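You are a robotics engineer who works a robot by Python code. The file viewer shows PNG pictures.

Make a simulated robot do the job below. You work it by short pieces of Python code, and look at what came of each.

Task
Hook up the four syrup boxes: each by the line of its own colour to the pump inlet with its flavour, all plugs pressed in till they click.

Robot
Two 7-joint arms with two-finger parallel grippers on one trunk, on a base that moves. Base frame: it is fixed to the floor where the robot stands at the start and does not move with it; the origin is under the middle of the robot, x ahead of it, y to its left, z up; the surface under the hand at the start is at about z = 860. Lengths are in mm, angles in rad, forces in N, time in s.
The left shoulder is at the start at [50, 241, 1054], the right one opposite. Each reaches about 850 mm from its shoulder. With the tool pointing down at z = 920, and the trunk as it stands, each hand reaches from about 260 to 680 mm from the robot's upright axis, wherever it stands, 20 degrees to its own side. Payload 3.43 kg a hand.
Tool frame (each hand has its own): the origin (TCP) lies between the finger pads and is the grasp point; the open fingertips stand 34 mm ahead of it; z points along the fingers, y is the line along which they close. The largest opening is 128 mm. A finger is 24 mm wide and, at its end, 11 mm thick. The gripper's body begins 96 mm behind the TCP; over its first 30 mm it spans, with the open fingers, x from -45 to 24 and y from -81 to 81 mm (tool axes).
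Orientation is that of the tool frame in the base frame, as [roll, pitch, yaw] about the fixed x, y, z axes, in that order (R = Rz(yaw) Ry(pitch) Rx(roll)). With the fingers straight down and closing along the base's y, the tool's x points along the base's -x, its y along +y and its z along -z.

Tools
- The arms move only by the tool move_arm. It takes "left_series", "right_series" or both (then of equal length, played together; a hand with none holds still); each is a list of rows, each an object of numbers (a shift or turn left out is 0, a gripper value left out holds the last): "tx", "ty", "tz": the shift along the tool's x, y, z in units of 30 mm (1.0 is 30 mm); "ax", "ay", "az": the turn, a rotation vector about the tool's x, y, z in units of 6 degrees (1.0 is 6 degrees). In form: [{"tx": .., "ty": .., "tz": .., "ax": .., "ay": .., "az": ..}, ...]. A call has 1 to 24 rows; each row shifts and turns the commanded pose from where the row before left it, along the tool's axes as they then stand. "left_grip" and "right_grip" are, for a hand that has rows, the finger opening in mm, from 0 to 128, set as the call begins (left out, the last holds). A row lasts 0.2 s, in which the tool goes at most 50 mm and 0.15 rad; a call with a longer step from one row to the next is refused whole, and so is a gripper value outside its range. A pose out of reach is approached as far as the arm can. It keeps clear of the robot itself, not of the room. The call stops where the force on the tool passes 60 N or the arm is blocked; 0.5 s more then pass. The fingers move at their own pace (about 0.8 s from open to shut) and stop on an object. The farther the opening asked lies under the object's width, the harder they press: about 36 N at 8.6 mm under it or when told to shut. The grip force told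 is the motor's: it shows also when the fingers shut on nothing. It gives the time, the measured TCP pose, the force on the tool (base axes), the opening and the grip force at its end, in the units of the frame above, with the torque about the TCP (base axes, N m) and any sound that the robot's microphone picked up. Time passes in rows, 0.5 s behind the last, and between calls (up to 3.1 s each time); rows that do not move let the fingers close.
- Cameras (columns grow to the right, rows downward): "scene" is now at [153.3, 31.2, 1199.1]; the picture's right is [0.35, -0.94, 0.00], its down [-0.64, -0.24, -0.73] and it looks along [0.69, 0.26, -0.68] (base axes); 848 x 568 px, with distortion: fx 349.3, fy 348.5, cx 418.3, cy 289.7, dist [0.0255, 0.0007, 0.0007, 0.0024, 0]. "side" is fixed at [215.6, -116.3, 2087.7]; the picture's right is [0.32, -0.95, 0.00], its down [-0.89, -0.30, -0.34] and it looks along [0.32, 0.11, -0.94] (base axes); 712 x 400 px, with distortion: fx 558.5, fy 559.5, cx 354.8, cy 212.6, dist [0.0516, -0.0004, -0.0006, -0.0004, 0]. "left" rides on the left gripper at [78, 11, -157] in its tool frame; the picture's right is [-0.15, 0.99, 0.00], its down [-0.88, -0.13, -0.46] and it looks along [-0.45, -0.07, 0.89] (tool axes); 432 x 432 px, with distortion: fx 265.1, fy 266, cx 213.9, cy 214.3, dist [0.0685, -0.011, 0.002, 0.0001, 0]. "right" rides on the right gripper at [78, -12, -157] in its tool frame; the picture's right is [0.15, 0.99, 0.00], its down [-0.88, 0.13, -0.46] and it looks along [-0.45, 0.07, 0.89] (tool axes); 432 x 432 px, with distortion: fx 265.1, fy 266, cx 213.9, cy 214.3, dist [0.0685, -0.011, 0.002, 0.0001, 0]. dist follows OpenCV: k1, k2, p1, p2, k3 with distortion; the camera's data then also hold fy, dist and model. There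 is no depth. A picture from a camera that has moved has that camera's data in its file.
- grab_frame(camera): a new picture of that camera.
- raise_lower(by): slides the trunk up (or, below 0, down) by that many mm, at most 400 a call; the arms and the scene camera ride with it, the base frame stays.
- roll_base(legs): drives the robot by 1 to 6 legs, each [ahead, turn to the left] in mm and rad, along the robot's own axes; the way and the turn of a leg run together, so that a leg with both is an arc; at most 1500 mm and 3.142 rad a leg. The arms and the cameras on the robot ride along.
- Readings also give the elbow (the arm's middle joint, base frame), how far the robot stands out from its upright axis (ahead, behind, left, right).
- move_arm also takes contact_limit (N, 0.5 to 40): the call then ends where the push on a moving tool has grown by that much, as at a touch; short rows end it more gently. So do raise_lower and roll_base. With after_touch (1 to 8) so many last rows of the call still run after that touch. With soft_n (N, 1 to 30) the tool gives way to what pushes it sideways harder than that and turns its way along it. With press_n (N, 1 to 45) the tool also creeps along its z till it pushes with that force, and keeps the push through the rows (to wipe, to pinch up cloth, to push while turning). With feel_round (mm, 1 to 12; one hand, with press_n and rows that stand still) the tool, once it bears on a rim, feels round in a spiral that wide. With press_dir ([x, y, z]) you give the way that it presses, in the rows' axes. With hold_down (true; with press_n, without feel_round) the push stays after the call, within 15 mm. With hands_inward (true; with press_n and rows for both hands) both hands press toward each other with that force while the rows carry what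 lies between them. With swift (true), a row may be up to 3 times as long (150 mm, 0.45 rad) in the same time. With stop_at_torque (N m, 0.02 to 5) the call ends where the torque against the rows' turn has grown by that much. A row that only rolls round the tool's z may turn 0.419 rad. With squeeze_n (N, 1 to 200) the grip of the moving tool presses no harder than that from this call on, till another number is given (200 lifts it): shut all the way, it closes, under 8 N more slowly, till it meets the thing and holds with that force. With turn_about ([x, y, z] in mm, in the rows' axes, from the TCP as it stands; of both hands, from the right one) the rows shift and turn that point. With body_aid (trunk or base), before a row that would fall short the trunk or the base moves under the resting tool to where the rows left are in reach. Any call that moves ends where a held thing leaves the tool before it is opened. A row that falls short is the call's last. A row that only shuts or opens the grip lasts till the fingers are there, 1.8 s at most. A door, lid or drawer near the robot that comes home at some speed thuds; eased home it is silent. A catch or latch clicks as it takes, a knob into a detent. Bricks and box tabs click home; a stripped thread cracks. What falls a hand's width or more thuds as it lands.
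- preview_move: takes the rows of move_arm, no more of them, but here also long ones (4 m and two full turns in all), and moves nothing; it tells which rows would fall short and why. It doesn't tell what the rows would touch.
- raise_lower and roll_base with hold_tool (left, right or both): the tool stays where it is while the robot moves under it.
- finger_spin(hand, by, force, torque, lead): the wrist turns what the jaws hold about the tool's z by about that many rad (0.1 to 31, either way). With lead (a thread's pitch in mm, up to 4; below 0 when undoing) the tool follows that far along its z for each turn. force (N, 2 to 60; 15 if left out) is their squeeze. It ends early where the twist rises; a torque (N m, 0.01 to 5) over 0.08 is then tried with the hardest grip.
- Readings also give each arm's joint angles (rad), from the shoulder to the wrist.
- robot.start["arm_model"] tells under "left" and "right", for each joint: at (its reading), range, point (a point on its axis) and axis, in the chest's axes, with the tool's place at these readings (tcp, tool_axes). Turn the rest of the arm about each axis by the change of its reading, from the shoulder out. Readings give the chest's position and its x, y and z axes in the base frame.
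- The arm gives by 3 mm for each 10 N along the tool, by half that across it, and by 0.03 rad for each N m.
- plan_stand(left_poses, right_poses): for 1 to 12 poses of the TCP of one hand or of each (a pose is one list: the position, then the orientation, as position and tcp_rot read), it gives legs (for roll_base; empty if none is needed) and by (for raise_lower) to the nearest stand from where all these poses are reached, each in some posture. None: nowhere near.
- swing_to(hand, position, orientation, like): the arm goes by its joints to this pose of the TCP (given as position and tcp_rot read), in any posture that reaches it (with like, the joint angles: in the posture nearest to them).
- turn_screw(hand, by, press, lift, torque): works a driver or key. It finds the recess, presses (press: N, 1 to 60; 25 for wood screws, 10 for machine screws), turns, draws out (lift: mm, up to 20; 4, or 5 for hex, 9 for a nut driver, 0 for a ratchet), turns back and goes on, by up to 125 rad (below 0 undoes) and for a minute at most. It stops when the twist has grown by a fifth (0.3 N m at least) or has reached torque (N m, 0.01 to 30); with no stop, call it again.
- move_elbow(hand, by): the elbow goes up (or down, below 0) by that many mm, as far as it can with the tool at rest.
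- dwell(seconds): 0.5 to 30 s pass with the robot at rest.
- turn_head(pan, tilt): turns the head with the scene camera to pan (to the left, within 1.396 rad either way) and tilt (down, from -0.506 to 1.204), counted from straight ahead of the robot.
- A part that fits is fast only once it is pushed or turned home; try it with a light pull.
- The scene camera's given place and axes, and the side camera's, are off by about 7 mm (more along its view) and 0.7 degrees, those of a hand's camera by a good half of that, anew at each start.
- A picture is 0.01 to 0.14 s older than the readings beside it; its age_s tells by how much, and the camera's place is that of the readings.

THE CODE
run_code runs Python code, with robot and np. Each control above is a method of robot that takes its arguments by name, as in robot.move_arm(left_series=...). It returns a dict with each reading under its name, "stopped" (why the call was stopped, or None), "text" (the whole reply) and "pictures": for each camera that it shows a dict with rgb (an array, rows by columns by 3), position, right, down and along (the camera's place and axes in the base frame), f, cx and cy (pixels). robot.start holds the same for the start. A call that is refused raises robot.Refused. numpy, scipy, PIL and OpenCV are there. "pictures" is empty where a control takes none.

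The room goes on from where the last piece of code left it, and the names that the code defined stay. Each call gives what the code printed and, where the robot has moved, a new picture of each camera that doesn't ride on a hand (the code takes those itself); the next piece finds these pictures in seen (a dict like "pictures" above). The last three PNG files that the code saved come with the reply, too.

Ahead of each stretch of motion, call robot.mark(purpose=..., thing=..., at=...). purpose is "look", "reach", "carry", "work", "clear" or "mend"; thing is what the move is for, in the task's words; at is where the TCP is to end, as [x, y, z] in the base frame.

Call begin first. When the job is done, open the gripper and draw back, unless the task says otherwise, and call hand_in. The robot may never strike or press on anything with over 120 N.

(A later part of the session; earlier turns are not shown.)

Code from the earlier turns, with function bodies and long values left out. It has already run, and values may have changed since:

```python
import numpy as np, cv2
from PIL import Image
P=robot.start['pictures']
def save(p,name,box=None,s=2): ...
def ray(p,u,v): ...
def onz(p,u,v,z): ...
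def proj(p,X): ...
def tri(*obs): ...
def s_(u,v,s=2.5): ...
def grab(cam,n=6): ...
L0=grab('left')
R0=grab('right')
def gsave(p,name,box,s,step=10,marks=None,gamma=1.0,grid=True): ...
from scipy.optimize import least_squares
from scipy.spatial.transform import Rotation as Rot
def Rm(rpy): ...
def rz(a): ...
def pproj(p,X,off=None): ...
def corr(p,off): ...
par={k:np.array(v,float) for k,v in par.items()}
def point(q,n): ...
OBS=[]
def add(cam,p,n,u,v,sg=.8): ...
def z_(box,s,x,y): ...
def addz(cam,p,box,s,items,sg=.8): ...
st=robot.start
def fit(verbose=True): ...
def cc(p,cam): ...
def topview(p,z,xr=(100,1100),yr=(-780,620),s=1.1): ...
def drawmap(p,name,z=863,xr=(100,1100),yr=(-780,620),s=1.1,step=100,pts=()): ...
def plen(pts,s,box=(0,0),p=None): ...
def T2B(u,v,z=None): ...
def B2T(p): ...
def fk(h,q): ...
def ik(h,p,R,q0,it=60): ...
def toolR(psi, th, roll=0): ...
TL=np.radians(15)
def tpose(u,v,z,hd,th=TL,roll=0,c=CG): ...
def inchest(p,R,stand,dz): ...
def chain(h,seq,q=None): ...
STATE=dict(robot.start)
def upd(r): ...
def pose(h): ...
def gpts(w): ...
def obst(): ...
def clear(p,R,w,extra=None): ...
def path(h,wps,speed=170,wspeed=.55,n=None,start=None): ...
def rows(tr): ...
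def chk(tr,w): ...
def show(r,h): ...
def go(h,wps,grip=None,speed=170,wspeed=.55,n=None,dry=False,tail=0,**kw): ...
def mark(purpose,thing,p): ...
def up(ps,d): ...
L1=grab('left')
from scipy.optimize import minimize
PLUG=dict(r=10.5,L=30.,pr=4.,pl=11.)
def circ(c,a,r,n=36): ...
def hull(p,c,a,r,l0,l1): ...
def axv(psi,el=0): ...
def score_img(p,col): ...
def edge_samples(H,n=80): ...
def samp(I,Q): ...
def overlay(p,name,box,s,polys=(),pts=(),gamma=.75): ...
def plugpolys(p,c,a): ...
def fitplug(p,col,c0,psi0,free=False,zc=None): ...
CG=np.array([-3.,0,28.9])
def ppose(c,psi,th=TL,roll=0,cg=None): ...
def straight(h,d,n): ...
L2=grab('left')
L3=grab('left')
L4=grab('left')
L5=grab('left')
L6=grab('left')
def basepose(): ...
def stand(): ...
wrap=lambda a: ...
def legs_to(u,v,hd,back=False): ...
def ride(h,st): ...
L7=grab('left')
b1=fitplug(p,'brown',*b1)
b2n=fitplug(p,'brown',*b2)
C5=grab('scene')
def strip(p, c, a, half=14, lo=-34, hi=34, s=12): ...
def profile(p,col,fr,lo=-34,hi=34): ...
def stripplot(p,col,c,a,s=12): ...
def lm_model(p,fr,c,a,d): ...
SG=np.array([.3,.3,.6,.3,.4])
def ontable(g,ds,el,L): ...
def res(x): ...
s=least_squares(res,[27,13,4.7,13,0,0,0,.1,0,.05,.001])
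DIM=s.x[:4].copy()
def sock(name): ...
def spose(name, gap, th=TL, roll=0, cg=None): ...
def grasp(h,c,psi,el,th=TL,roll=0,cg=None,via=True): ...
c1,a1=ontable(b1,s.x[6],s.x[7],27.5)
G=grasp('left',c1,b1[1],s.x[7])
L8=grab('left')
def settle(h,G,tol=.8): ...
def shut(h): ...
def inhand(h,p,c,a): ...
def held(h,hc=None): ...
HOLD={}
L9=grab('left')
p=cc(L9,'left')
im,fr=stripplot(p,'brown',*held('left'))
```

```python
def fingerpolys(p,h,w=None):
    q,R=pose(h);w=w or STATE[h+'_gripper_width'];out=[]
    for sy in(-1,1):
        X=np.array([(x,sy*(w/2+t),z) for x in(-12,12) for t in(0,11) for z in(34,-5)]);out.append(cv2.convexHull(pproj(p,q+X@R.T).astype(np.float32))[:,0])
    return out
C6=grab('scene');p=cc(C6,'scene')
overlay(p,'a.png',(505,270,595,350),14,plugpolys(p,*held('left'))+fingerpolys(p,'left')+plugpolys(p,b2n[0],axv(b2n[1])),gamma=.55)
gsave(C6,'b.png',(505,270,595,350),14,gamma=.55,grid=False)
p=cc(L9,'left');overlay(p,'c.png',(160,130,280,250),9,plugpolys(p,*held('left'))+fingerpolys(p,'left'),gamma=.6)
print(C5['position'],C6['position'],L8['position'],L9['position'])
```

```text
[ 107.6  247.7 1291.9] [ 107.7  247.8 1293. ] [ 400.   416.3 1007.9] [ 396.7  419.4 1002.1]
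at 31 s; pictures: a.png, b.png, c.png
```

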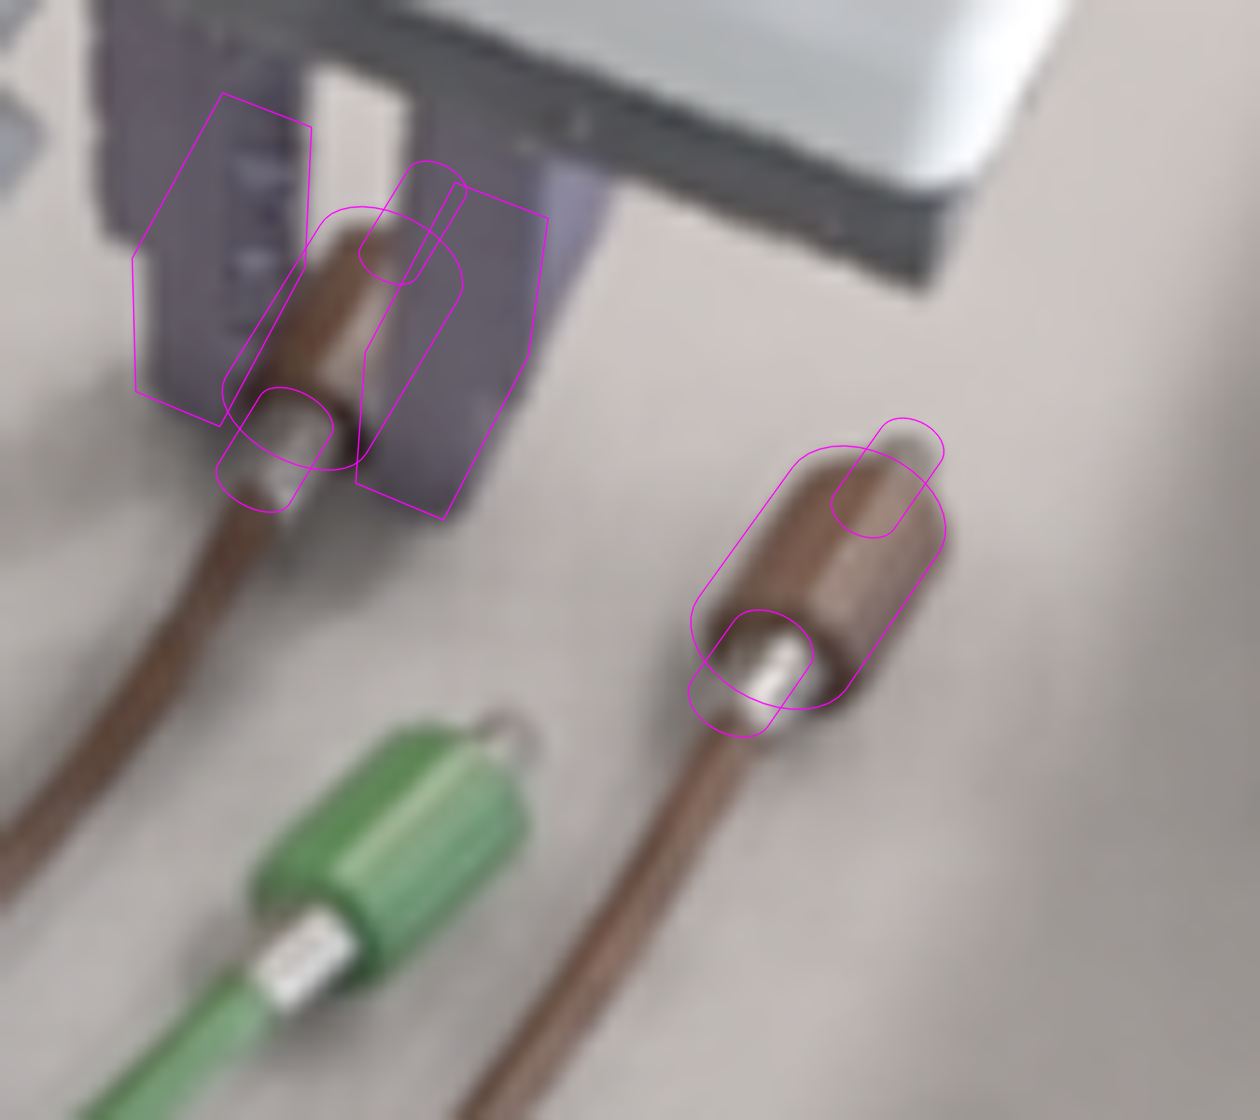

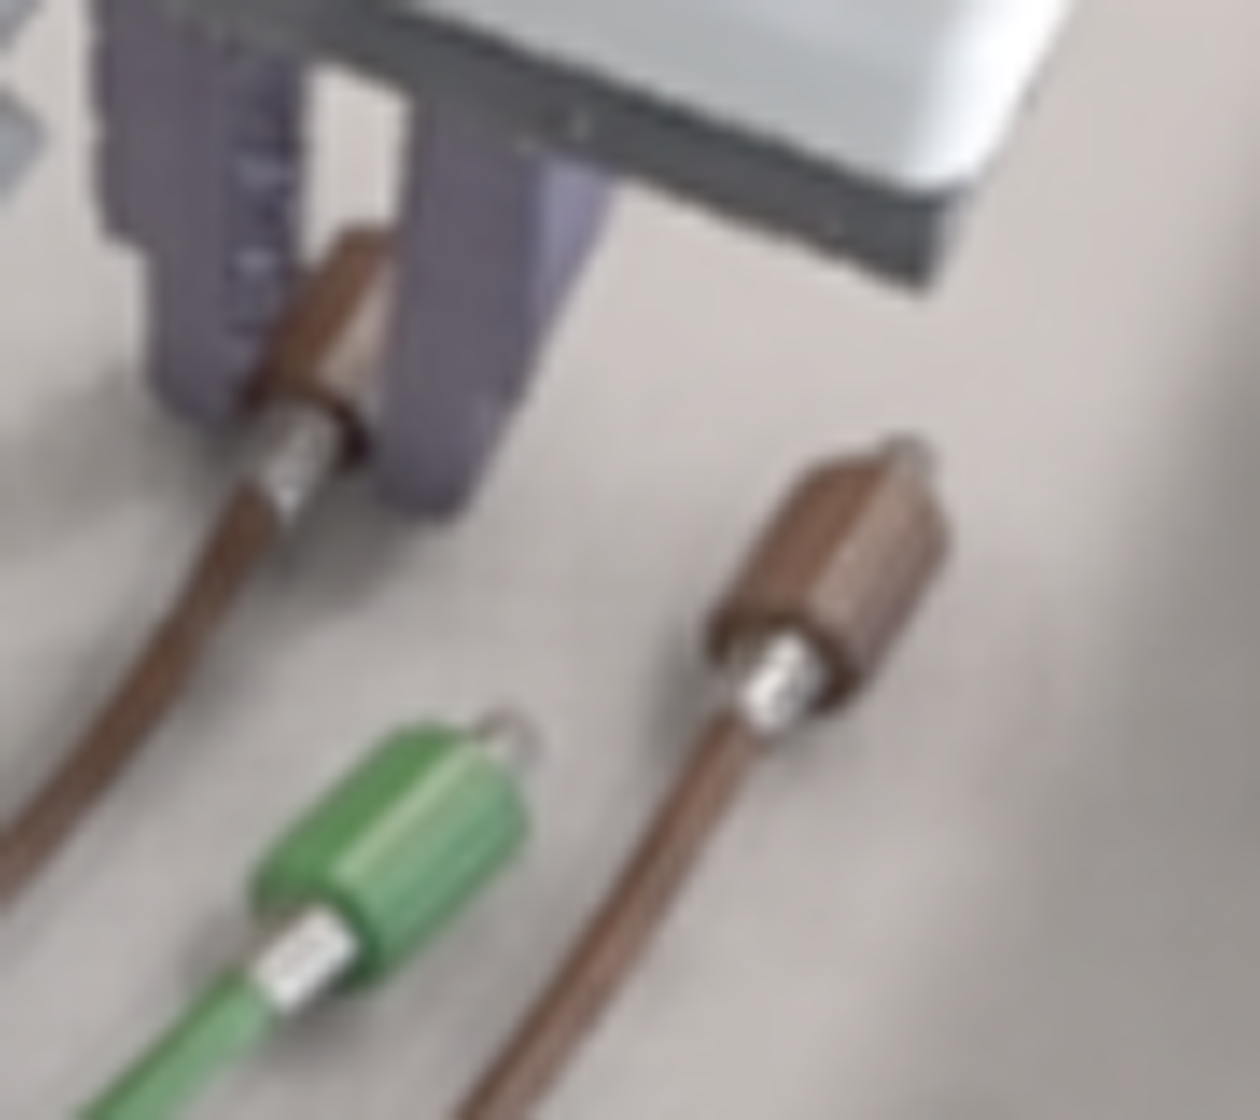

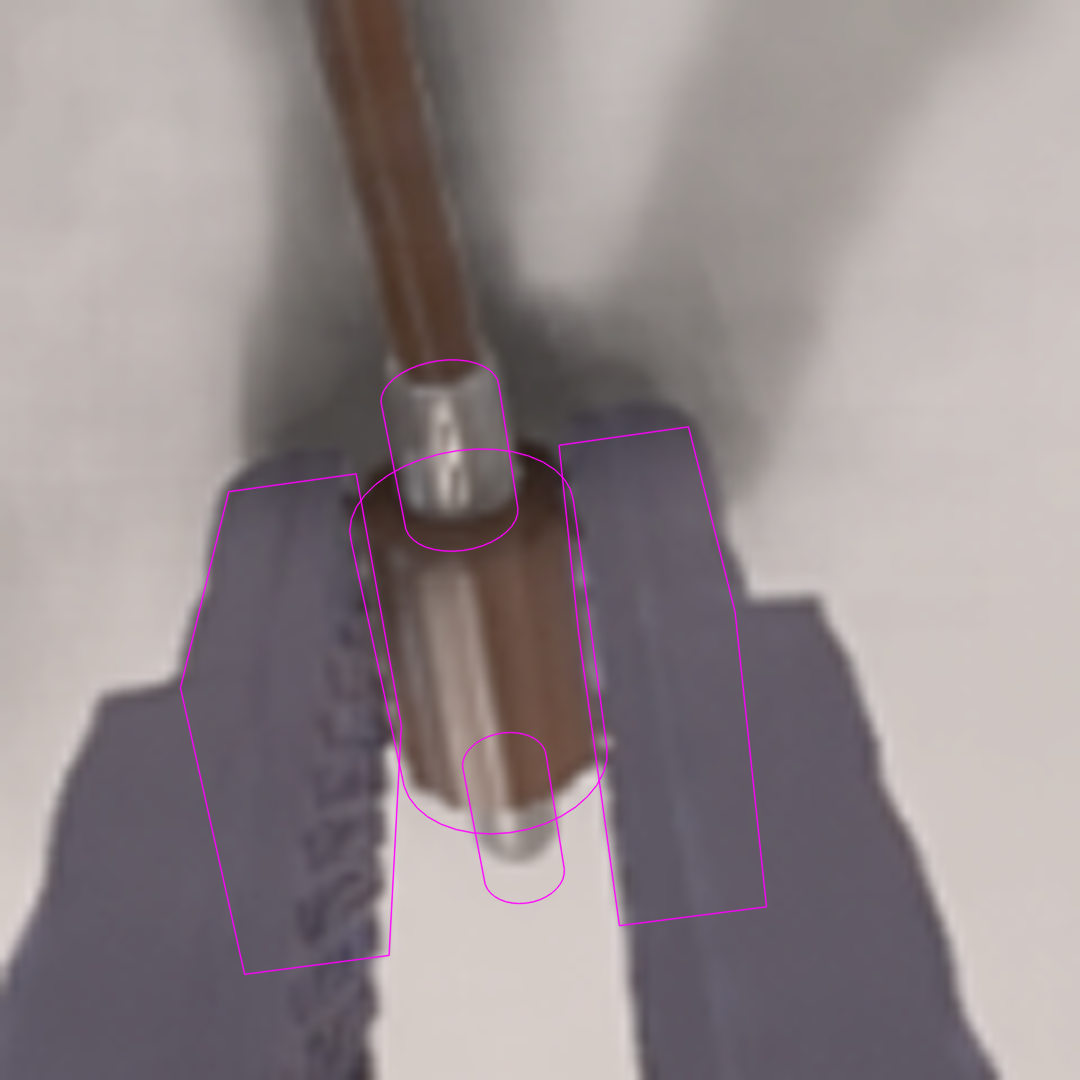

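```python
def rel(p,q,R):
    B=np.stack([p['right'],p['down'],p['along']],1);return R.T@(p['position']-q),R.T@B
np.set_printoptions(precision=3)
for n,p,q,rp in [('start',P['left'],st['left_position'],st['left_tcp_rot']),('L0',L0,st['left_position'],st['left_tcp_rot']),('L1',L1,[488.3,246.4,955.2],[-3.14,.262,2.689]),('L2',L2,[490.5,250.8,895.9],[3.141,.263,2.657]),('L3',L3,[490.4,250.8,895.9],[3.141,.263,2.657]),('L4',L4,[358.5,250.5,987],[3.141,.262,2.655]),('L5',L5,[476.9,398.3,929.7],[3.14,.263,-3.055]),('L6',L6,[406.2,365.4,1084.9],[-3.138,.259,-2.915]),('L7',L7,[545.5,435.3,945.6],[-3.14,.257,-2.819]),('L8',L8,[536.8,434.8,899.4],[3.138,.442,-2.935]),('L9',L9,[534.8,437.1,896.7],[-3.137,.447,-2.93]),('Rs',P['right'],st['right_position'],st['right_tcp_rot']),('R0',R0,st['right_position'],st['right_tcp_rot'])]:
    t,B=rel(p,np.array(q),Rm(rp));print(n,t,B.T.ravel(),p['position'])
np.set_printoptions(precision=1)
for i in range(3):
    p=robot.grab_frame(camera='left')['pictures']['left'];print(p['position'],p['age_s'])
```

```text
start [  78.028   10.354 -155.539] [-0.148  0.989 -0.002 -0.879 -0.132 -0.459 -0.454 -0.067  0.888] [ 311.4  216.6 1300.9]
L0 [  78.028   10.354 -155.539] [-0.148  0.989 -0.002 -0.879 -0.132 -0.459 -0.454 -0.067  0.888] [ 311.4  216.6 1300.9]
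L1 [  76.842   11.395 -156.046] [-0.145  0.989  0.    -0.881 -0.129 -0.455 -0.451 -0.066  0.89 ] [ 390.3  307.  1086. ]
L2 [  76.893   10.121 -156.361] [-0.145  0.989  0.001 -0.881 -0.129 -0.454 -0.45  -0.067  0.891] [ 393.5  313.2 1026.9]
L3 [  76.867   10.121 -156.458] [-0.146  0.989  0.001 -0.881 -0.129 -0.454 -0.45  -0.067  0.891] [ 393.4  313.2 1027. ]
L4 [  77.896   10.597 -154.647] [-0.146  0.989 -0.004 -0.88  -0.131 -0.457 -0.453 -0.063  0.89 ] [ 261.5  313.7 1116.2]
L5 [  77.052   11.47  -157.531] [-0.147  0.989 -0.001 -0.88  -0.131 -0.456 -0.451 -0.066  0.89 ] [ 361.   399.5 1061.8]
L6 [  77.176   10.512 -155.179] [-0.146  0.989 -0.    -0.88  -0.13  -0.457 -0.452 -0.066  0.889] [ 292.3  350.5 1215.1]
L7 [  77.087   11.199 -156.657] [-0.148  0.989 -0.001 -0.879 -0.132 -0.458 -0.453 -0.067  0.889] [ 433.4  409.9 1077.5]
L8 [  78.043   10.519 -156.931] [-0.147  0.989 -0.    -0.881 -0.131 -0.454 -0.449 -0.066  0.891] [ 400.   416.3 1007.9]
L9 [  79.546   10.986 -155.067] [-0.148  0.989 -0.    -0.88  -0.132 -0.455 -0.45  -0.067  0.89 ] [ 396.7  419.4 1002.1]
Rs [  74.208  -13.391 -158.605] [ 0.146  0.989  0.001 -0.881  0.131 -0.454 -0.45   0.066  0.891] [ 216.3 -103.1 1303.1]
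R0 [  74.208  -13.391 -158.605] [ 0.146  0.989  0.001 -0.881  0.131 -0.454 -0.45   0.066  0.891] [ 216.3 -103.1 1303.1]
[ 396.7  419.4 1002.1] 0.021
[ 396.7  419.4 1002.1] 0.021
[ 396.7  419.4 1002.1] 0.021
at 31 s; pictures: none, as the robot has not moved
```

```python
def orth(B): u,_,vt=np.linalg.svd(B);return u@vt
BL=orth(np.array([[-.1466,.989,0],[-.8803,-.1305,-.456],[-.451,-.0668,.890]]).T)
BR=orth(np.array([[.1466,.989,0],[-.8803,.1305,-.456],[-.451,.0668,.890]]).T)
NOM={'left':(np.array([77.7,11.1,-156.7]),BL),'right':(np.array([77.7,-11.7,-156.7]),BR)}
def camAt(h,p,q,R):
    t,B=NOM[h];d=dict(p);d['position']=q+R@t;d['right'],d['down'],d['along']=(R@B).T;return d
def camT(h,p): return cc(camAt(h,p,np.zeros(3),np.eye(3)),h)
def picpose(h,p):
    t,B=NOM[h];R=orth(np.stack([p['right'],p['down'],p['along']],1))@B.T;return p['position']-R@t,R
def avg(ps,w=None):
    w=np.ones(len(ps)) if w is None else np.array(w,float);w=w/w.sum()
    return sum(a*p[0] for a,p in zip(w,ps)),orth(sum(a*p[1] for a,p in zip(w,ps)))
EST={}
def rdpose(h): return np.array(STATE[h+'_position'],float),Rm(STATE[h+'_tcp_rot'])
def fuse(h,pred=None):
    ps=[rdpose(h),picpose(h,robot.grab_frame(camera=h)['pictures'][h])];m=avg(ps)
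    if pred is not None and np.linalg.norm(pred[0]-m[0])<4: m=avg([m,pred],[2,1.3])
    EST[h]=m
def pose(h): return EST[h]
def integ(ps,rw):
    p,R=ps
    for r in rw:
        p=p+R@np.array([r.get(k,0) for k in('tx','ty','tz')])*30;R=R@Rot.from_rotvec(np.radians(6)*np.array([r.get(k,0) for k in('ax','ay','az')])).as_matrix()
    return p,R
def mv(**kw):
    pred={h:integ(EST[h],kw.get(h+'_series') or []) for h in EST};r=upd(robot.move_arm(**kw))
    for h in('left','right'): fuse(h,None if (r['stopped'] or 'press_n' in kw) and kw.get(h+'_series') else pred[h])
    return r
def body(r):
    upd(r);fuse('left');fuse('right');return r
def hgrab(h):
    p=grab(h);return camAt(h,p,*EST[h])
fuse('left');fuse('right')
# finger marks: in the tool frame
for i,o in enumerate(OBS):
    if o[2][0]=='fing': OBS[i]=(o[0],camAt(o[0],o[1],np.zeros(3),np.eye(3)),('fing',np.zeros(3),np.eye(3))+o[2][3:],)+o[3:]
for pp,h,q,rp in [(L0,'left',st['left_position'],st['left_tcp_rot']),(R0,'right',st['right_position'],st['right_tcp_rot']),(L1,'left',[488.3,246.4,955.2],[-3.14,.262,2.689])]:
    pp.update(camAt(h,pp,*avg([picpose(h,pp),(np.array(q),Rm(rp))])))
fit()
def go(h,wps,grip=None,speed=170,wspeed=.55,n=None,dry=False,tail=0,**kw):
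    tr=path(h,wps,speed,wspeed,n);chk(tr,grip if grip else STATE[h+'_gripper_width']);rw=rows(tr)+[{'tx':0}]*tail
    if dry:
        print(robot.preview_move(**{h+'_series':rw[:24]})['text']);return
    for i in range(0,len(rw),24):
        a={h+'_series':rw[i:i+24]}
        if grip is not None and i==0: a[h+'_grip']=grip
        r=mv(**a,**kw)
        if r['stopped']: break
    show(r,h);print('  err',pose(h)[0]-wps[-1][0],np.degrees(Rot.from_matrix(pose(h)[1]@wps[-1][1].T).as_rotvec()));return r
def go2(lw,rw_,speed=170,wspeed=.55,dry=False,lg=None,rg=None,n=None,**kw):
    n=n or max(len(path('left',lw,speed,wspeed)),len(path('right',rw_,speed,wspeed)))-1
    tl=path('left',lw,n=n,speed=speed,wspeed=wspeed);tr=path('right',rw_,n=n,speed=speed,wspeed=wspeed);chk(tl,lg or STATE['left_gripper_width']);chk(tr,rg or STATE['right_gripper_width'])
    from scipy.spatial import cKDTree
    X=gpts(30);print('hand gap',round(min(cKDTree(a[0]+X@a[1].T).query(b[0]+X@b[1].T)[0].min() for a,b in zip(tl,tr))))
    a,b=rows(tl),rows(tr)
    if dry: print(robot.preview_move(left_series=a[:24],right_series=b[:24])['text']);return
    for i in range(0,n,24):
        g={k:v for k,v in(('left_grip',lg),('right_grip',rg)) if v is not None and i==0}
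        r=mv(left_series=a[i:i+24],right_series=b[i:i+24],**g,**kw)
        if r['stopped']: break
    show(r,'left');show(r,'right');print('  err',pose('left')[0]-lw[-1][0],pose('right')[0]-rw_[-1][0]);return r
def shut(h):
    r=mv(**{h+'_series':[{'tx':0}],h+'_grip':0});show(r,h);return r
def tax(th): return np.array([-np.cos(th),0,np.sin(th)])
def fithold(h,p,fr,lm,c0,th0,sx=1.,sth=3):
    pT=camT(h,p)
    def res(x): return np.r_[(lm_model(pT,fr,np.array([x[0],0,x[1]]),tax(x[2]),DIM)-lm)/SG,(x[0]-c0[0])/sx,(x[1]-c0[2])/sx,(x[2]-th0)/np.radians(sth)]
    s=least_squares(res,[c0[0],c0[2],th0]);print('hold',s.x[:2],np.degrees(s.x[2]).round(1),s.fun[:5]);HOLD[h]=(np.array([s.x[0],0,s.x[1]]),tax(s.x[2]))
fithold('left',L9,fr,np.array([-29.3,-14.5,-9,18.7,24.6]),CG,TL)
G2=ppose(*b2n,TL+np.radians(4))
LW=[up(pose('left'),25),tpose(340,400,925,14),tpose(310,490,925,28)]
RW=[tpose(300,120,1130,-3),up(G2,110),up(G2,50)]
go2(LW,RW,dry=True,rg=32)
```

```text
z0 [859.7] +- [0.5]
box [169.3 238.5 128.3  91.1  42.5] +- [0.5 0.7 0.6 0.4 0.8]
lime [289.9  31.   13.2] +- [0.7 0.6 0.1]
lemon [595.6 235.9  12.8] +- [0.9 0.7 0.2]
cherry [ 486.4 -367.3   30.4] +- [1.5 1.4 0.2]
cola [ 566.6 -574.8   13.2] +- [2.2 2.1 0.3]
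pump [664.7 -46.   12.9] +- [1.2 1.  0.3]
pd [ 60.1  42.9 257.5 116.5 108. ] +- [0.5 1.  1.3 1.6 1.2]
side [-1.3 -0.6  6.4 10.   0.1  1. ] +- [2.9 3.1 3.1 2.6 2.4 2.6]
scene [ 1.2  1.2 10.1 -0.5 -0.3 -1.5] +- [0.8 0.8 1.3 1.2 1.5 1.8]
left [-0.2  0.1 -1.8 -1.7  8.3 -0.5] +- [0.6 0.7 1.2 2.2 2.5 2.3]
right [-2.6  1.8 -7.4  1.3 -2.1  0.1] +- [0.8 0.9 1.4 3.2 3.2 2.6]
fing [11.4 64.4 34. ] +- [0.2 0.4 0.8]
g1 [541.4 269.4 876.2] +- [1.5 0.8 2.1]
g2 [518.4 232.8 870.1] +- [1.2 0.8 1.9]
NL [176.  453.2] +- [1.3 1.9]
FL [786.8 592.8] +- [2.5 2.3]
FR [1049.8 -571.8] +- [3.7 3.1]
rms 0.5697322809439924
left ('lemon', 0, -1, 0) [-0.4  1.7]
hold [-3.1 28.5] 15.2 [-0.   1.2 -1.5 -0.8  0.4]
rows 19 clear {'table': 2, 'lemon': 50}
rows 19 clear {'table': 50, 'lemon': 30}
hand gap 29
every row is in reach
at 31 s; pictures: scene, side
```

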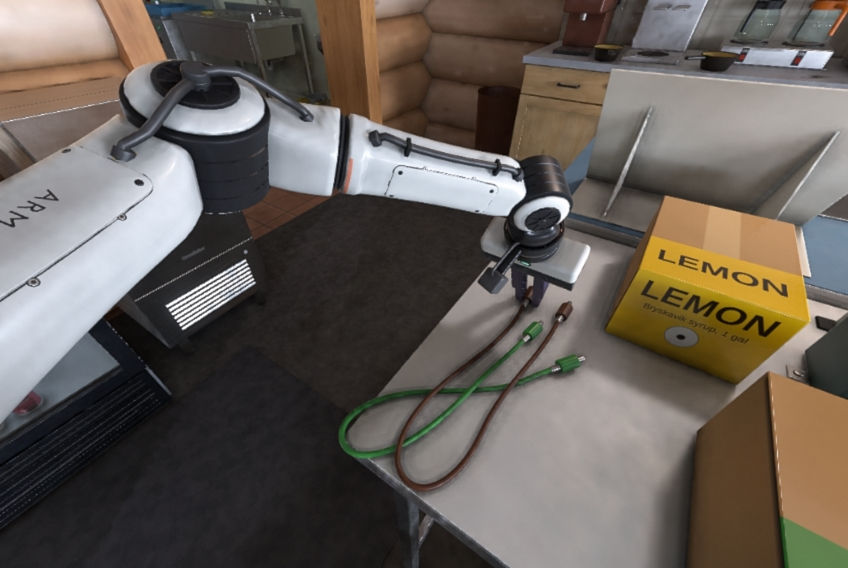

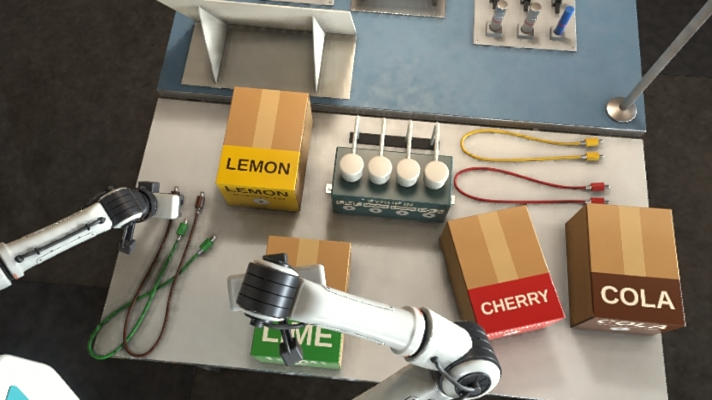

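```python
tl=path('left',LW,n=11);tr=path('right',RW,n=18);a=rows(tl)+[{'tx':0}]*7;b=rows(tr)
mark('reach','brown line plug (right)',RW[-1][0])
r=mv(left_series=a,right_series=b,right_grip=31);show(r,'left');show(r,'right')
R1=hgrab('right');p=cc(R1,'right');save(R1,'a.png',s=2.5)
b2=fitplug(p,'brown',*b2n);overlay(p,'b.png',(120,100,300,250),7,plugpolys(p,b2[0],axv(b2[1]))+fingerpolys(p,'right'))
```

```text
stopped None | t 35.1 left [451.5 600.5 950.9] T [301.9 484.5 950.9] rot [3.14, 0.264, -2.433] F [0.6, 0.0, -0.1] w 17.4 36.3 elb [111.0, 622.2, 1218.2]
stopped None | t 35.1 right [546.2 378.4 945.4] T [344.5 246.9 945.4] rot [-3.141, 0.333, -2.998] F [0.6, -0.1, 0.3] w 30.5 0.2 elb [415.1, 76.6, 1215.2]
brown c [559.6 379.3 869. ] T [357.8 244.7 869. ] hd -12.1 r,L 9.3 27.5
at 35 s; pictures: scene, side, a.png, b.png
```

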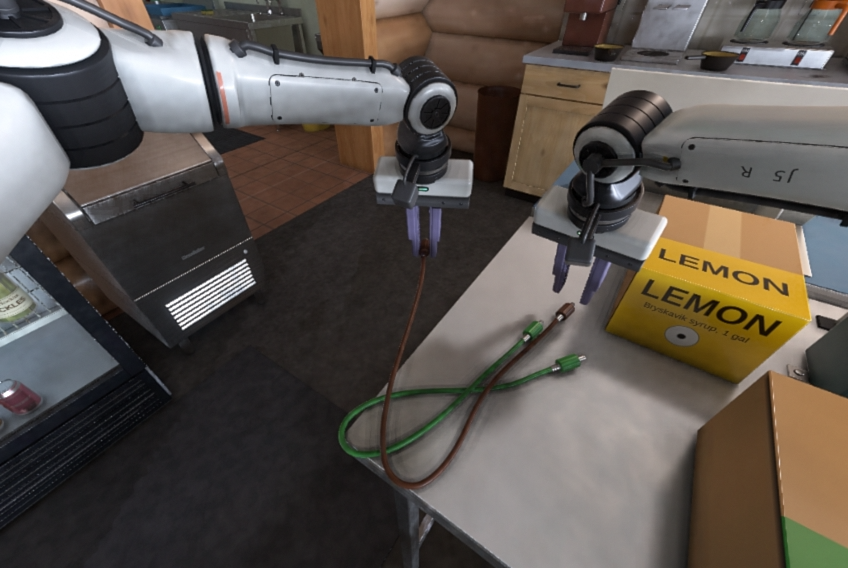

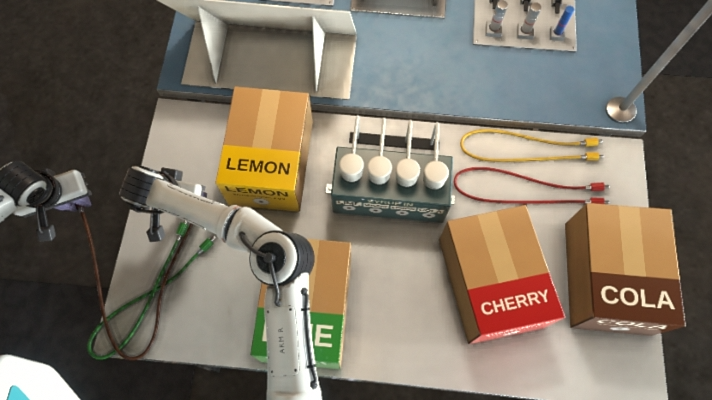

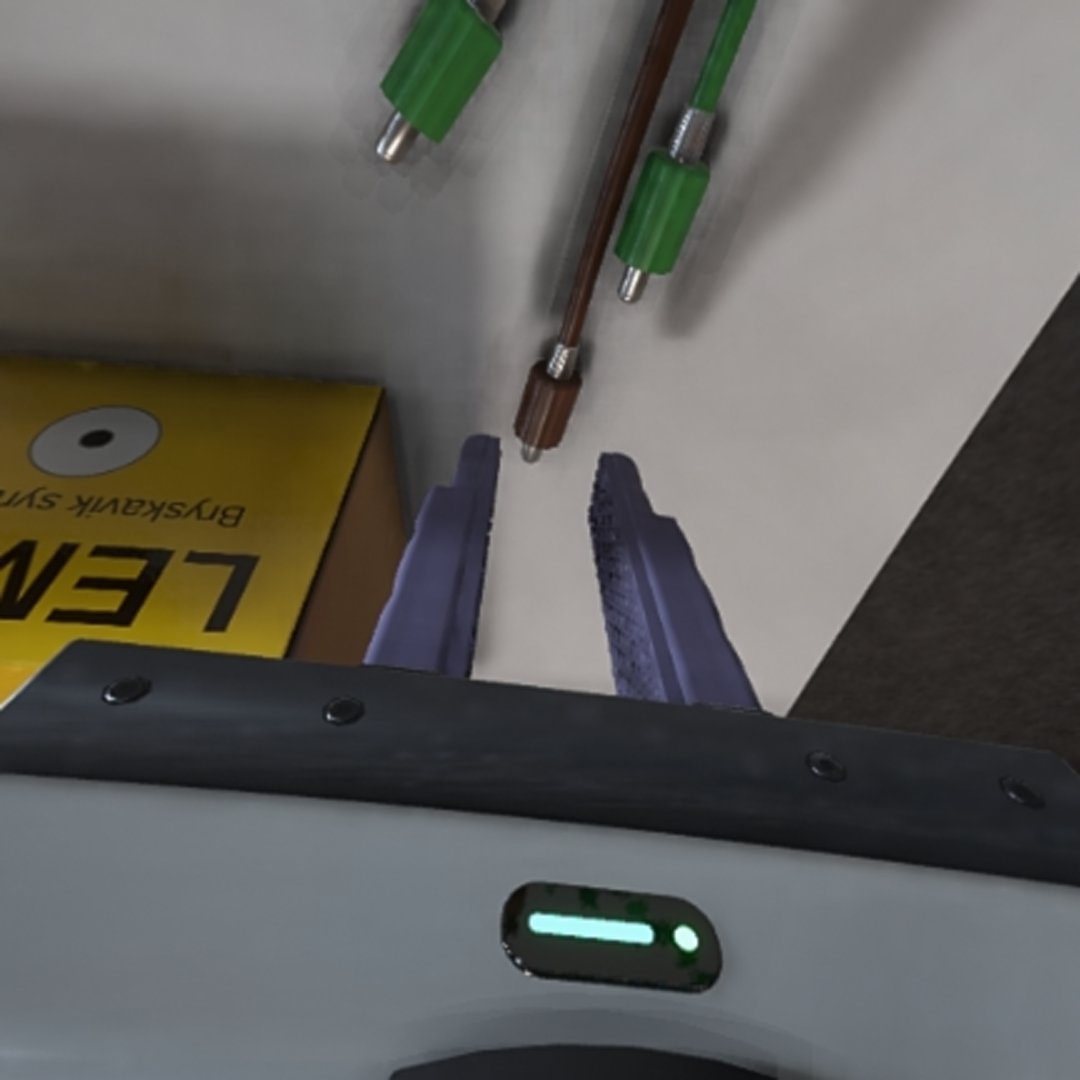

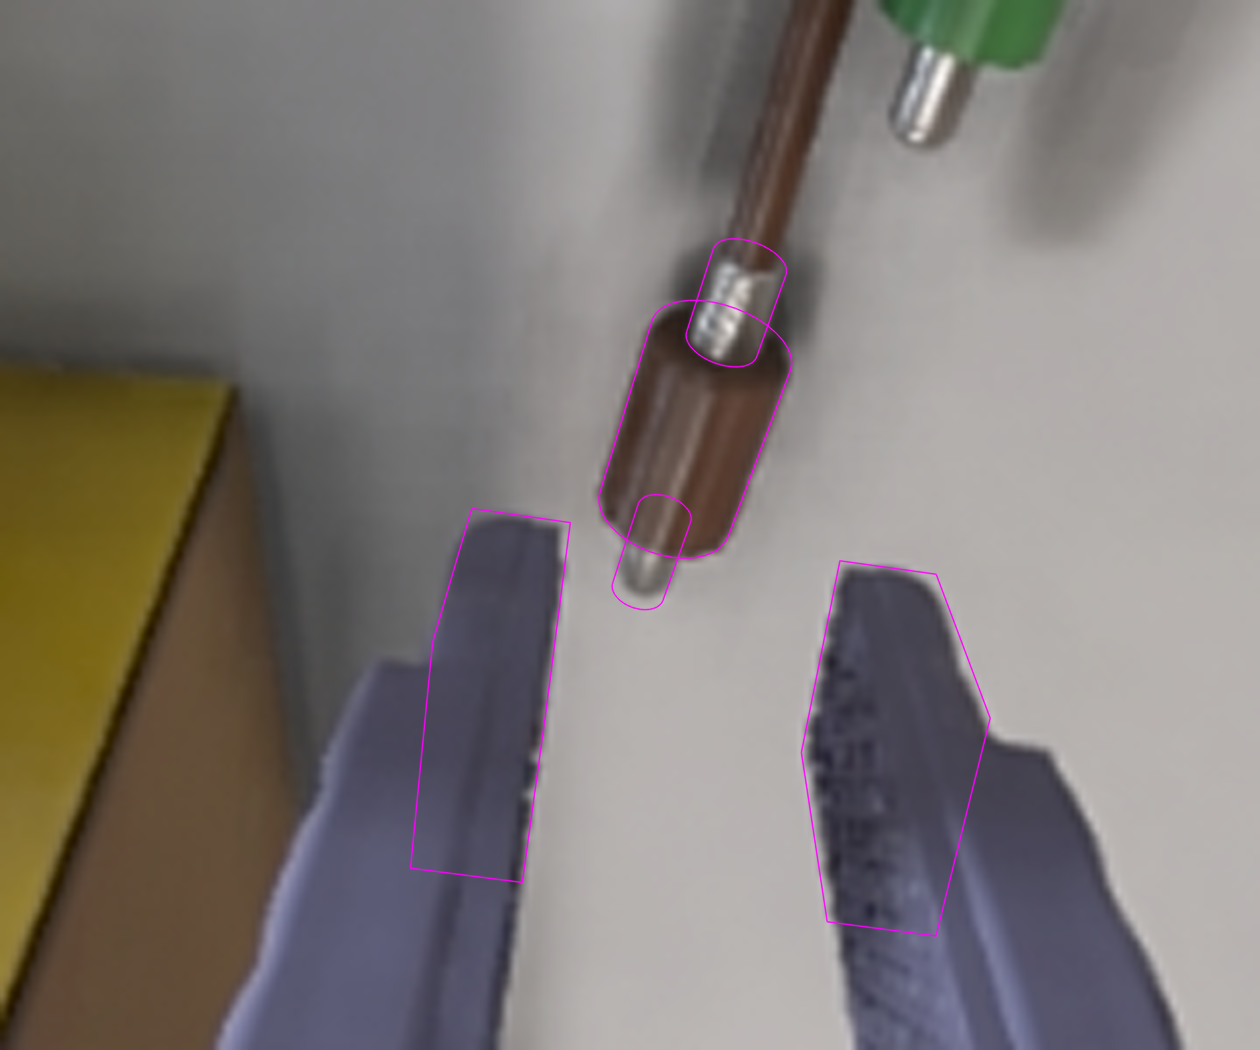

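```python
def holefit(p,name,plot=None,rad=None,maskfn=None):
    # fits the pale disc's rim in the face plane; returns 3D centre, its pixel, radius
    h,psi=sock(name);a=axv(psi);e1=np.cross([0,0,1.],a);e2=np.array([0,0,1.])
    im=p['rgb'].astype(float);I=im.min(2)
    t=np.linspace(0,2*np.pi,90,endpoint=False)
    def ring(x,r): return pproj(p,h+e1*x[0]+e2*x[1]+r*(np.outer(np.cos(t),e1)+np.outer(np.sin(t),e2)))
    keep=np.ones(len(t),bool) if maskfn is None else maskfn(ring([0,0],19))
    def cost(x,d):
        r=rad or x[2];Q=ring(x,r);T=np.roll(Q,-1,0)-np.roll(Q,1,0);N=np.stack([T[:,1],-T[:,0]],1);N/=np.linalg.norm(N,axis=1)[:,None]
        if ((Q-Q.mean(0))*N).sum()<0:N=-N
        g=(samp(I,Q-d*N)-samp(I,Q+d*N))[keep];return -np.tanh(g/60).mean()
    x=np.array([0,0,19.])
    for d in(4,2,1): x=minimize(cost,x,args=(d,),method='Nelder-Mead',options=dict(initial_simplex=np.vstack([x,x+np.eye(3)*d*.5]),xatol=.01,fatol=1e-7)).x
    c=h+e1*x[0]+e2*x[1];print(name,'disc off (left,up)',x[:2].round(2).tolist(),'r',round(rad or x[2],2));return c,pproj(p,c)[0],ring(x,rad or x[2])
c,uv,ring_=holefit(cc(R1,'right'),'lemon');print(uv,s_(97,438))
add('right',R1,('lemon','h'),*uv);addz('right',R1,(120,100),7,[(('lemon',0,1,0),236,384)])
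R1T=camAt('right',R1,np.zeros(3),np.eye(3));Z=(np.zeros(3),np.eye(3))
addz('right',R1T,(120,100),7,[(('fing',*Z,1,-1,30.6),561,524),(('fing',*Z,1,1,30.6),843,568)])
fit()
def autolm(p,col,c,a):
    im,fr=stripplot(p,col,c,a);t,sc,lm=profile(p,col,fr,-45,45);m=lm_model(p,fr,c,a,DIM);out=[np.nan]*5
    v=lambda lo,hi:np.median(sc[(t>lo)&(t<hi)])
    metal=v(m[0]+4,m[1]-4);bodyv=v(m[2]+3,m[3]-4);cab=v(m[0]-9,m[0]-4);pin=v(m[3]+2.5,m[3]+4.5)
    for i,(A,B) in {0:(cab,metal),1:(metal,v(m[1]+2.5,m[1]+4.5)),3:(bodyv,pin)}.items():
        k=np.where((t>m[i]-5)&(t<m[i]+5))[0];g=(sc[k]-(A+B)/2)*np.sign(B-A);z=np.where((g[:-1]<0)&(g[1:]>=0))[0]
        if len(z): out[i]=t[k][z[np.argmin(abs(t[k][z]-m[i]))]]+.05
    print('model',m,'found',np.array(out));return im,fr,np.array(out)
def fitpitch(p,g,fr,lm):
    ok=~np.isnan(lm)
    s=least_squares(lambda x:((lm_model(p,fr,*ontable(g,x[0],x[1],DIM[0]),DIM)-lm)/SG)[ok],[0,.03]);print('ds,pitch',s.x[0].round(1),np.degrees(s.x[1]).round(1),s.fun)
    return ontable(g,*s.x,DIM[0])[0],g[1],s.x[1]
p=cc(R1,'right');b2=fitplug(p,'brown',*b2);im,fr,lm=autolm(p,'brown',b2[0],axv(b2[1]));Image.fromarray(im).save('a.png');fitpitch(p,b2,fr,lm)
```

```text
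lemon disc off (left,up) [2.13, 2.66] r 17.66
[ 38.5 175.4] (38.5, 174.9)
z0 [859.7] +- [0.5]
box [169.5 238.8 128.6  91.2  43. ] +- [0.4 0.6 0.6 0.4 0.7]
lime [289.7  31.1  13.2] +- [0.7 0.6 0.1]
lemon [596.1 236.3  12.7] +- [0.7 0.5 0.2]
cherry [ 486.4 -367.7   30.4] +- [1.5 1.3 0.2]
cola [ 566.5 -575.6   13.2] +- [2.1 2.  0.3]
pump [665.1 -46.1  12.8] +- [1.2 0.9 0.3]
pd [ 60.2  43.  257.9 116.7 108.3] +- [0.5 1.  1.2 1.6 1.2]
side [-1.1 -0.7  4.3 10.3  0.   1.5] +- [2.9 3.1 2.7 2.6 2.3 2.5]
scene [ 1.   1.   9.4 -0.4 -0.2 -1.2] +- [0.8 0.8 1.1 1.2 1.4 1.7]
left [-0.3  0.  -2.6 -2.5  9.3 -0.1] +- [0.6 0.7 1.  2.1 2.3 2.2]
right [-2.5  1.8 -8.3  1.6 -2.8  1.5] +- [0.7 0.8 0.9 3.1 2.9 2.3]
fing [11.5 64.6 34.1] +- [0.2 0.3 0.8]
g1 [541.4 269.7 876.5] +- [1.5 0.7 2. ]
g2 [518.4 233.1 870.5] +- [1.2 0.7 1.9]
NL [175.8 454.1] +- [1.1 1.8]
FL [787.8 593.9] +- [2.4 2.1]
FR [1050.6 -573. ] +- [3.6 3. ]
rms 0.5655201462193608
left ('lemon', 0, -1, 0) [-0.2  1.6]
brown c [559.3 379.2 869. ] T [357.5 244.8 869. ] hd -12.2 r,L 9.3 27.5
model [-24.  -10.6  -7.4  18.1  24.8] found [-24.8 -10.7   nan  17.7   nan]
ds,pitch -0.5 0.4 [ 0.7 -1.1  0.4]
at 35 s; pictures: a.png
```

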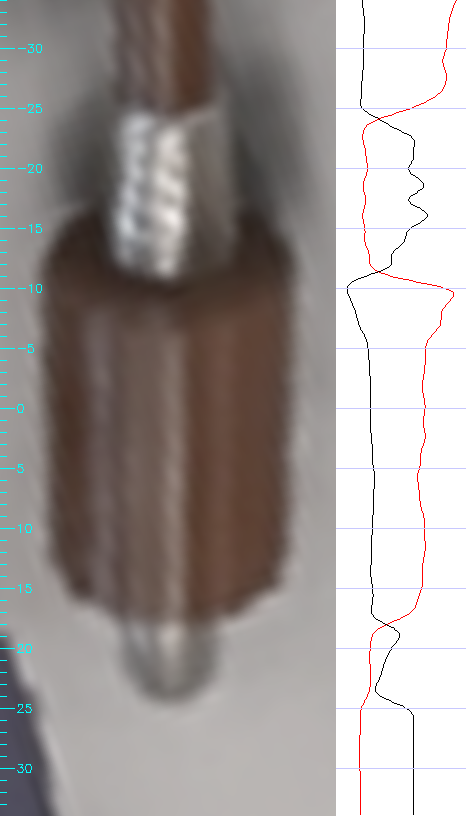

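```python
lm[4]=24.7;c2,psi2,el2=fitpitch(p,b2,fr,lm)
print(clear(*ppose(c2,psi2),31))
mark('reach','brown line plug (right)',ppose(c2,psi2)[0])
G=grasp('right',c2,psi2,max(el2,0))
R2=hgrab('right');p=cc(R2,'right');g=fitplug(p,'brown',c2,psi2);print('in tool',inhand('right',p,g[0],axv(g[1])))
overlay(p,'a.png',(160,130,280,250),9,plugpolys(p,c2,axv(psi2))+fingerpolys(p,'right'))
```

```text
ds,pitch -0.5 0.5 [ 0.7 -1.1  0.5 -0.1]
{'table': np.float64(0.6038830055578046), 'lime': 129.39738887110232, 'lemon': 16.44335397353956, 'cherry': 479.3317786979538, 'cola': 765.8303854230787, 'pump': 231.4193368216643, 'heads': 241.73918847089192}
rows 5 clear {'table': 0, 'lemon': 17}
stopped None | t 36.5 right [548.1 378.3 896. ] T [346.4 246.4 896. ] rot [3.14, 0.272, -3.129] F [0.4, 0.3, 1.3] w 30.5 0.0 elb [410.9, 93.6, 1184.1]
  err [-0.2 -0.8 -0.2] [ 0.  -0.1  0. ]
brown c [558.8 379.  869. ] T [356.9 244.7 869. ] hd -12.4 r,L 9.3 27.5
in tool (array([-3. ,  0.6, 28.8]), array([-1. , -0. ,  0.3]))
at 37 s; pictures: scene, side, a.png
```

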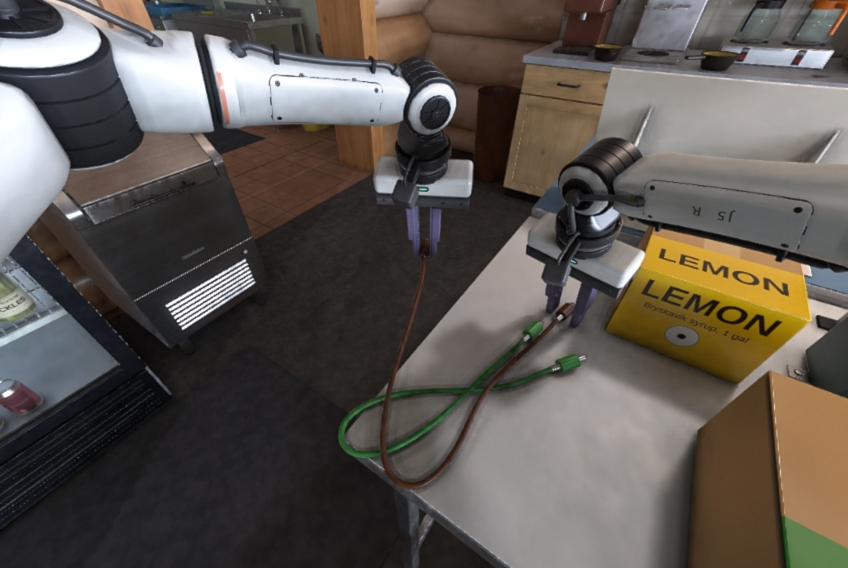

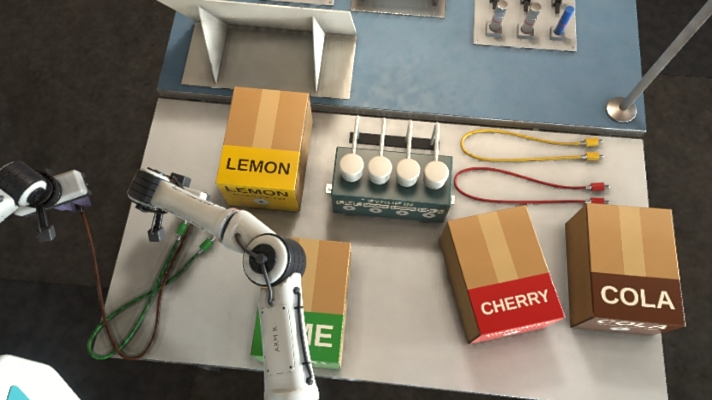

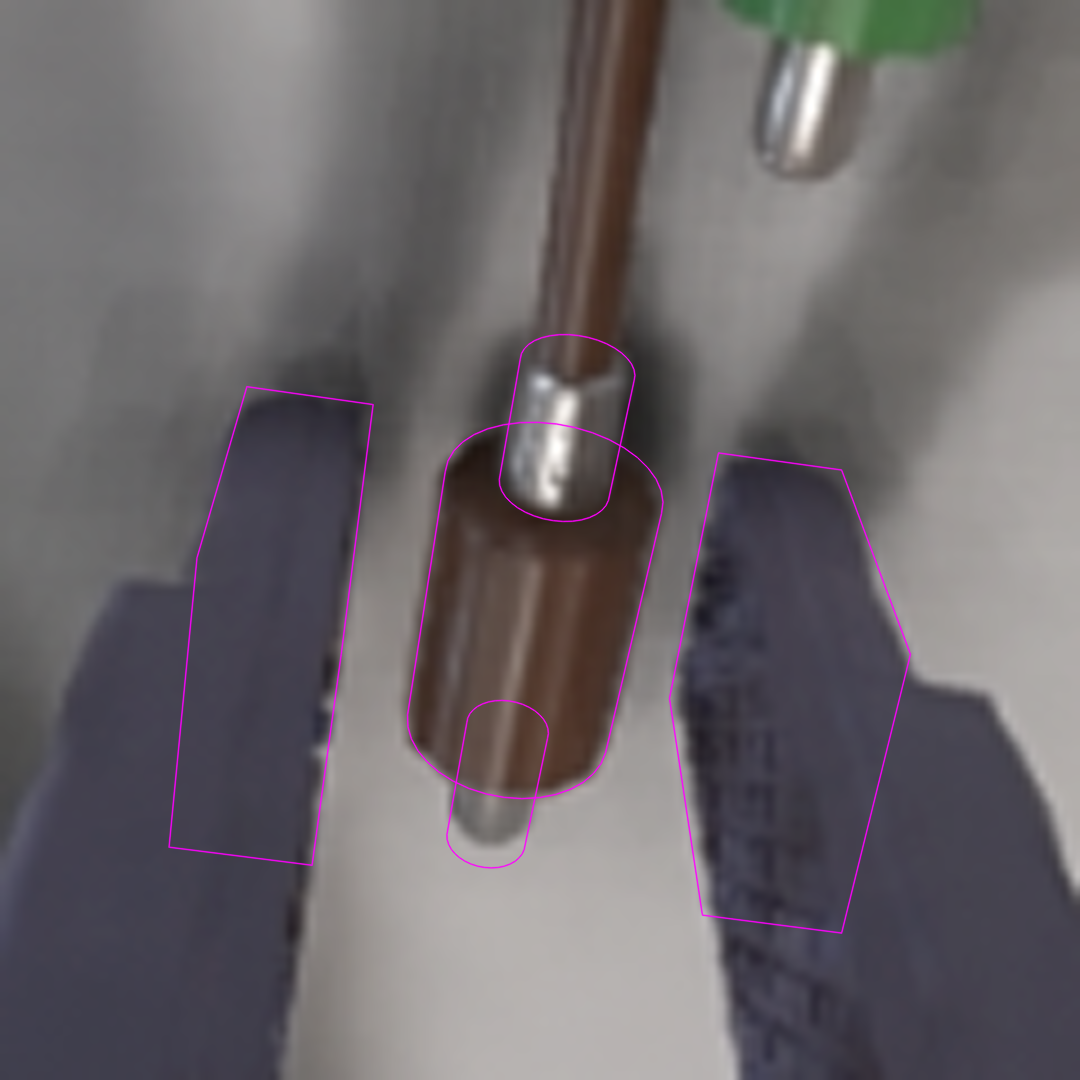

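```python
shut('right')
def measure_hold(h,col,th0=TL,c0=None,name='a.png',tip=None):
    c0=CG if c0 is None else c0
    p=grab(h);pT=camT(h,p);im,fr,lm=autolm(pT,col,np.array(c0,float),tax(th0));Image.fromarray(im).save(name)
    HM[h]=(p,fr,lm,c0,th0);refit_hold(h)
def refit_hold(h,tip=None,sx=1.,sth=3):
    p,fr,lm,c0,th0=HM[h];lm=lm.copy()
    if tip is not None: lm[4]=tip
    ok=~np.isnan(lm);pT=camT(h,p)
    def res(x): return np.r_[((lm_model(pT,fr,np.array([x[0],0,x[1]]),tax(x[2]),DIM)-lm)/SG)[ok],(x[0]-c0[0])/sx,(x[1]-c0[2])/sx,(x[2]-th0)/np.radians(sth)]
    s=least_squares(res,[c0[0],c0[2],th0]);print(h,'hold',s.x[:2],'tilt',np.degrees(s.x[2]).round(1),s.fun[:ok.sum()]);HOLD[h]=(np.array([s.x[0],0,s.x[1]]),tax(s.x[2]))
HM={}
measure_hold('right','brown')
def rpose(x,y,z,hd=0,th=TL,roll=0):
    b,hh=basepose();return ppose(np.r_[b+rz(hh)[:2,:2]@np.array([x,y]),z],hh+np.radians(hd),th,roll)
LW=[rpose(610,190,1030,8),rpose(570,160,1130,0)];RW=[up(pose('right'),130),rpose(540,-130,1130,-5)]
go2(LW,RW,dry=True)
mark('carry','brown line',LW[-1][0])
go2(LW,RW,speed=150)
```

```text
stopped None | t 37.3 right [548.  377.5 896.4] T [346.1 245.6 896.4] rot [3.137, 0.269, -3.131] F [-0.2, 0.1, 0.6] w 17.4 36.0 elb [413.7, 89.3, 1186.3]
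  > left_mean force: [0.03, 0.06, -0.2]
  > right_mean force: [0.16, -0.02, 0.53]
model [-25.8 -11.   -7.   20.7  27.1] found [-27.2 -11.5   nan  20.4   nan]
right hold [-2.7 28.9] tilt 13.2 [ 0.9 -1.2  0.3]
rows 12 clear {'table': 58}
rows 12 clear {'table': 5, 'lemon': 21}
hand gap 51
every row is in reach
rows 14 clear {'table': 58}
rows 14 clear {'table': 4, 'lemon': 20}
hand gap 51
stopped None | t 40.6 left [ 414.2  544.6 1157.4] T [ 253.   438.4 1157.4] rot [-3.141, 0.265, -2.682] F [-0.6, 0.1, -1.0] w 17.4 36.3 elb [83.9, 602.1, 1306.5]
stopped None | t 40.6 right [ 515.7  271.9 1157.2] T [ 291.1  149.9 1157.2] rot [-3.135, 0.26, -2.772] F [0.9, -0.3, -0.5] w 17.4 35.9 elb [400.5, -34.2, 1307.5]
  err [0.2 1.  0.3] [0.5 0.8 0.1]
at 41 s; pictures: scene, side, a.png
```

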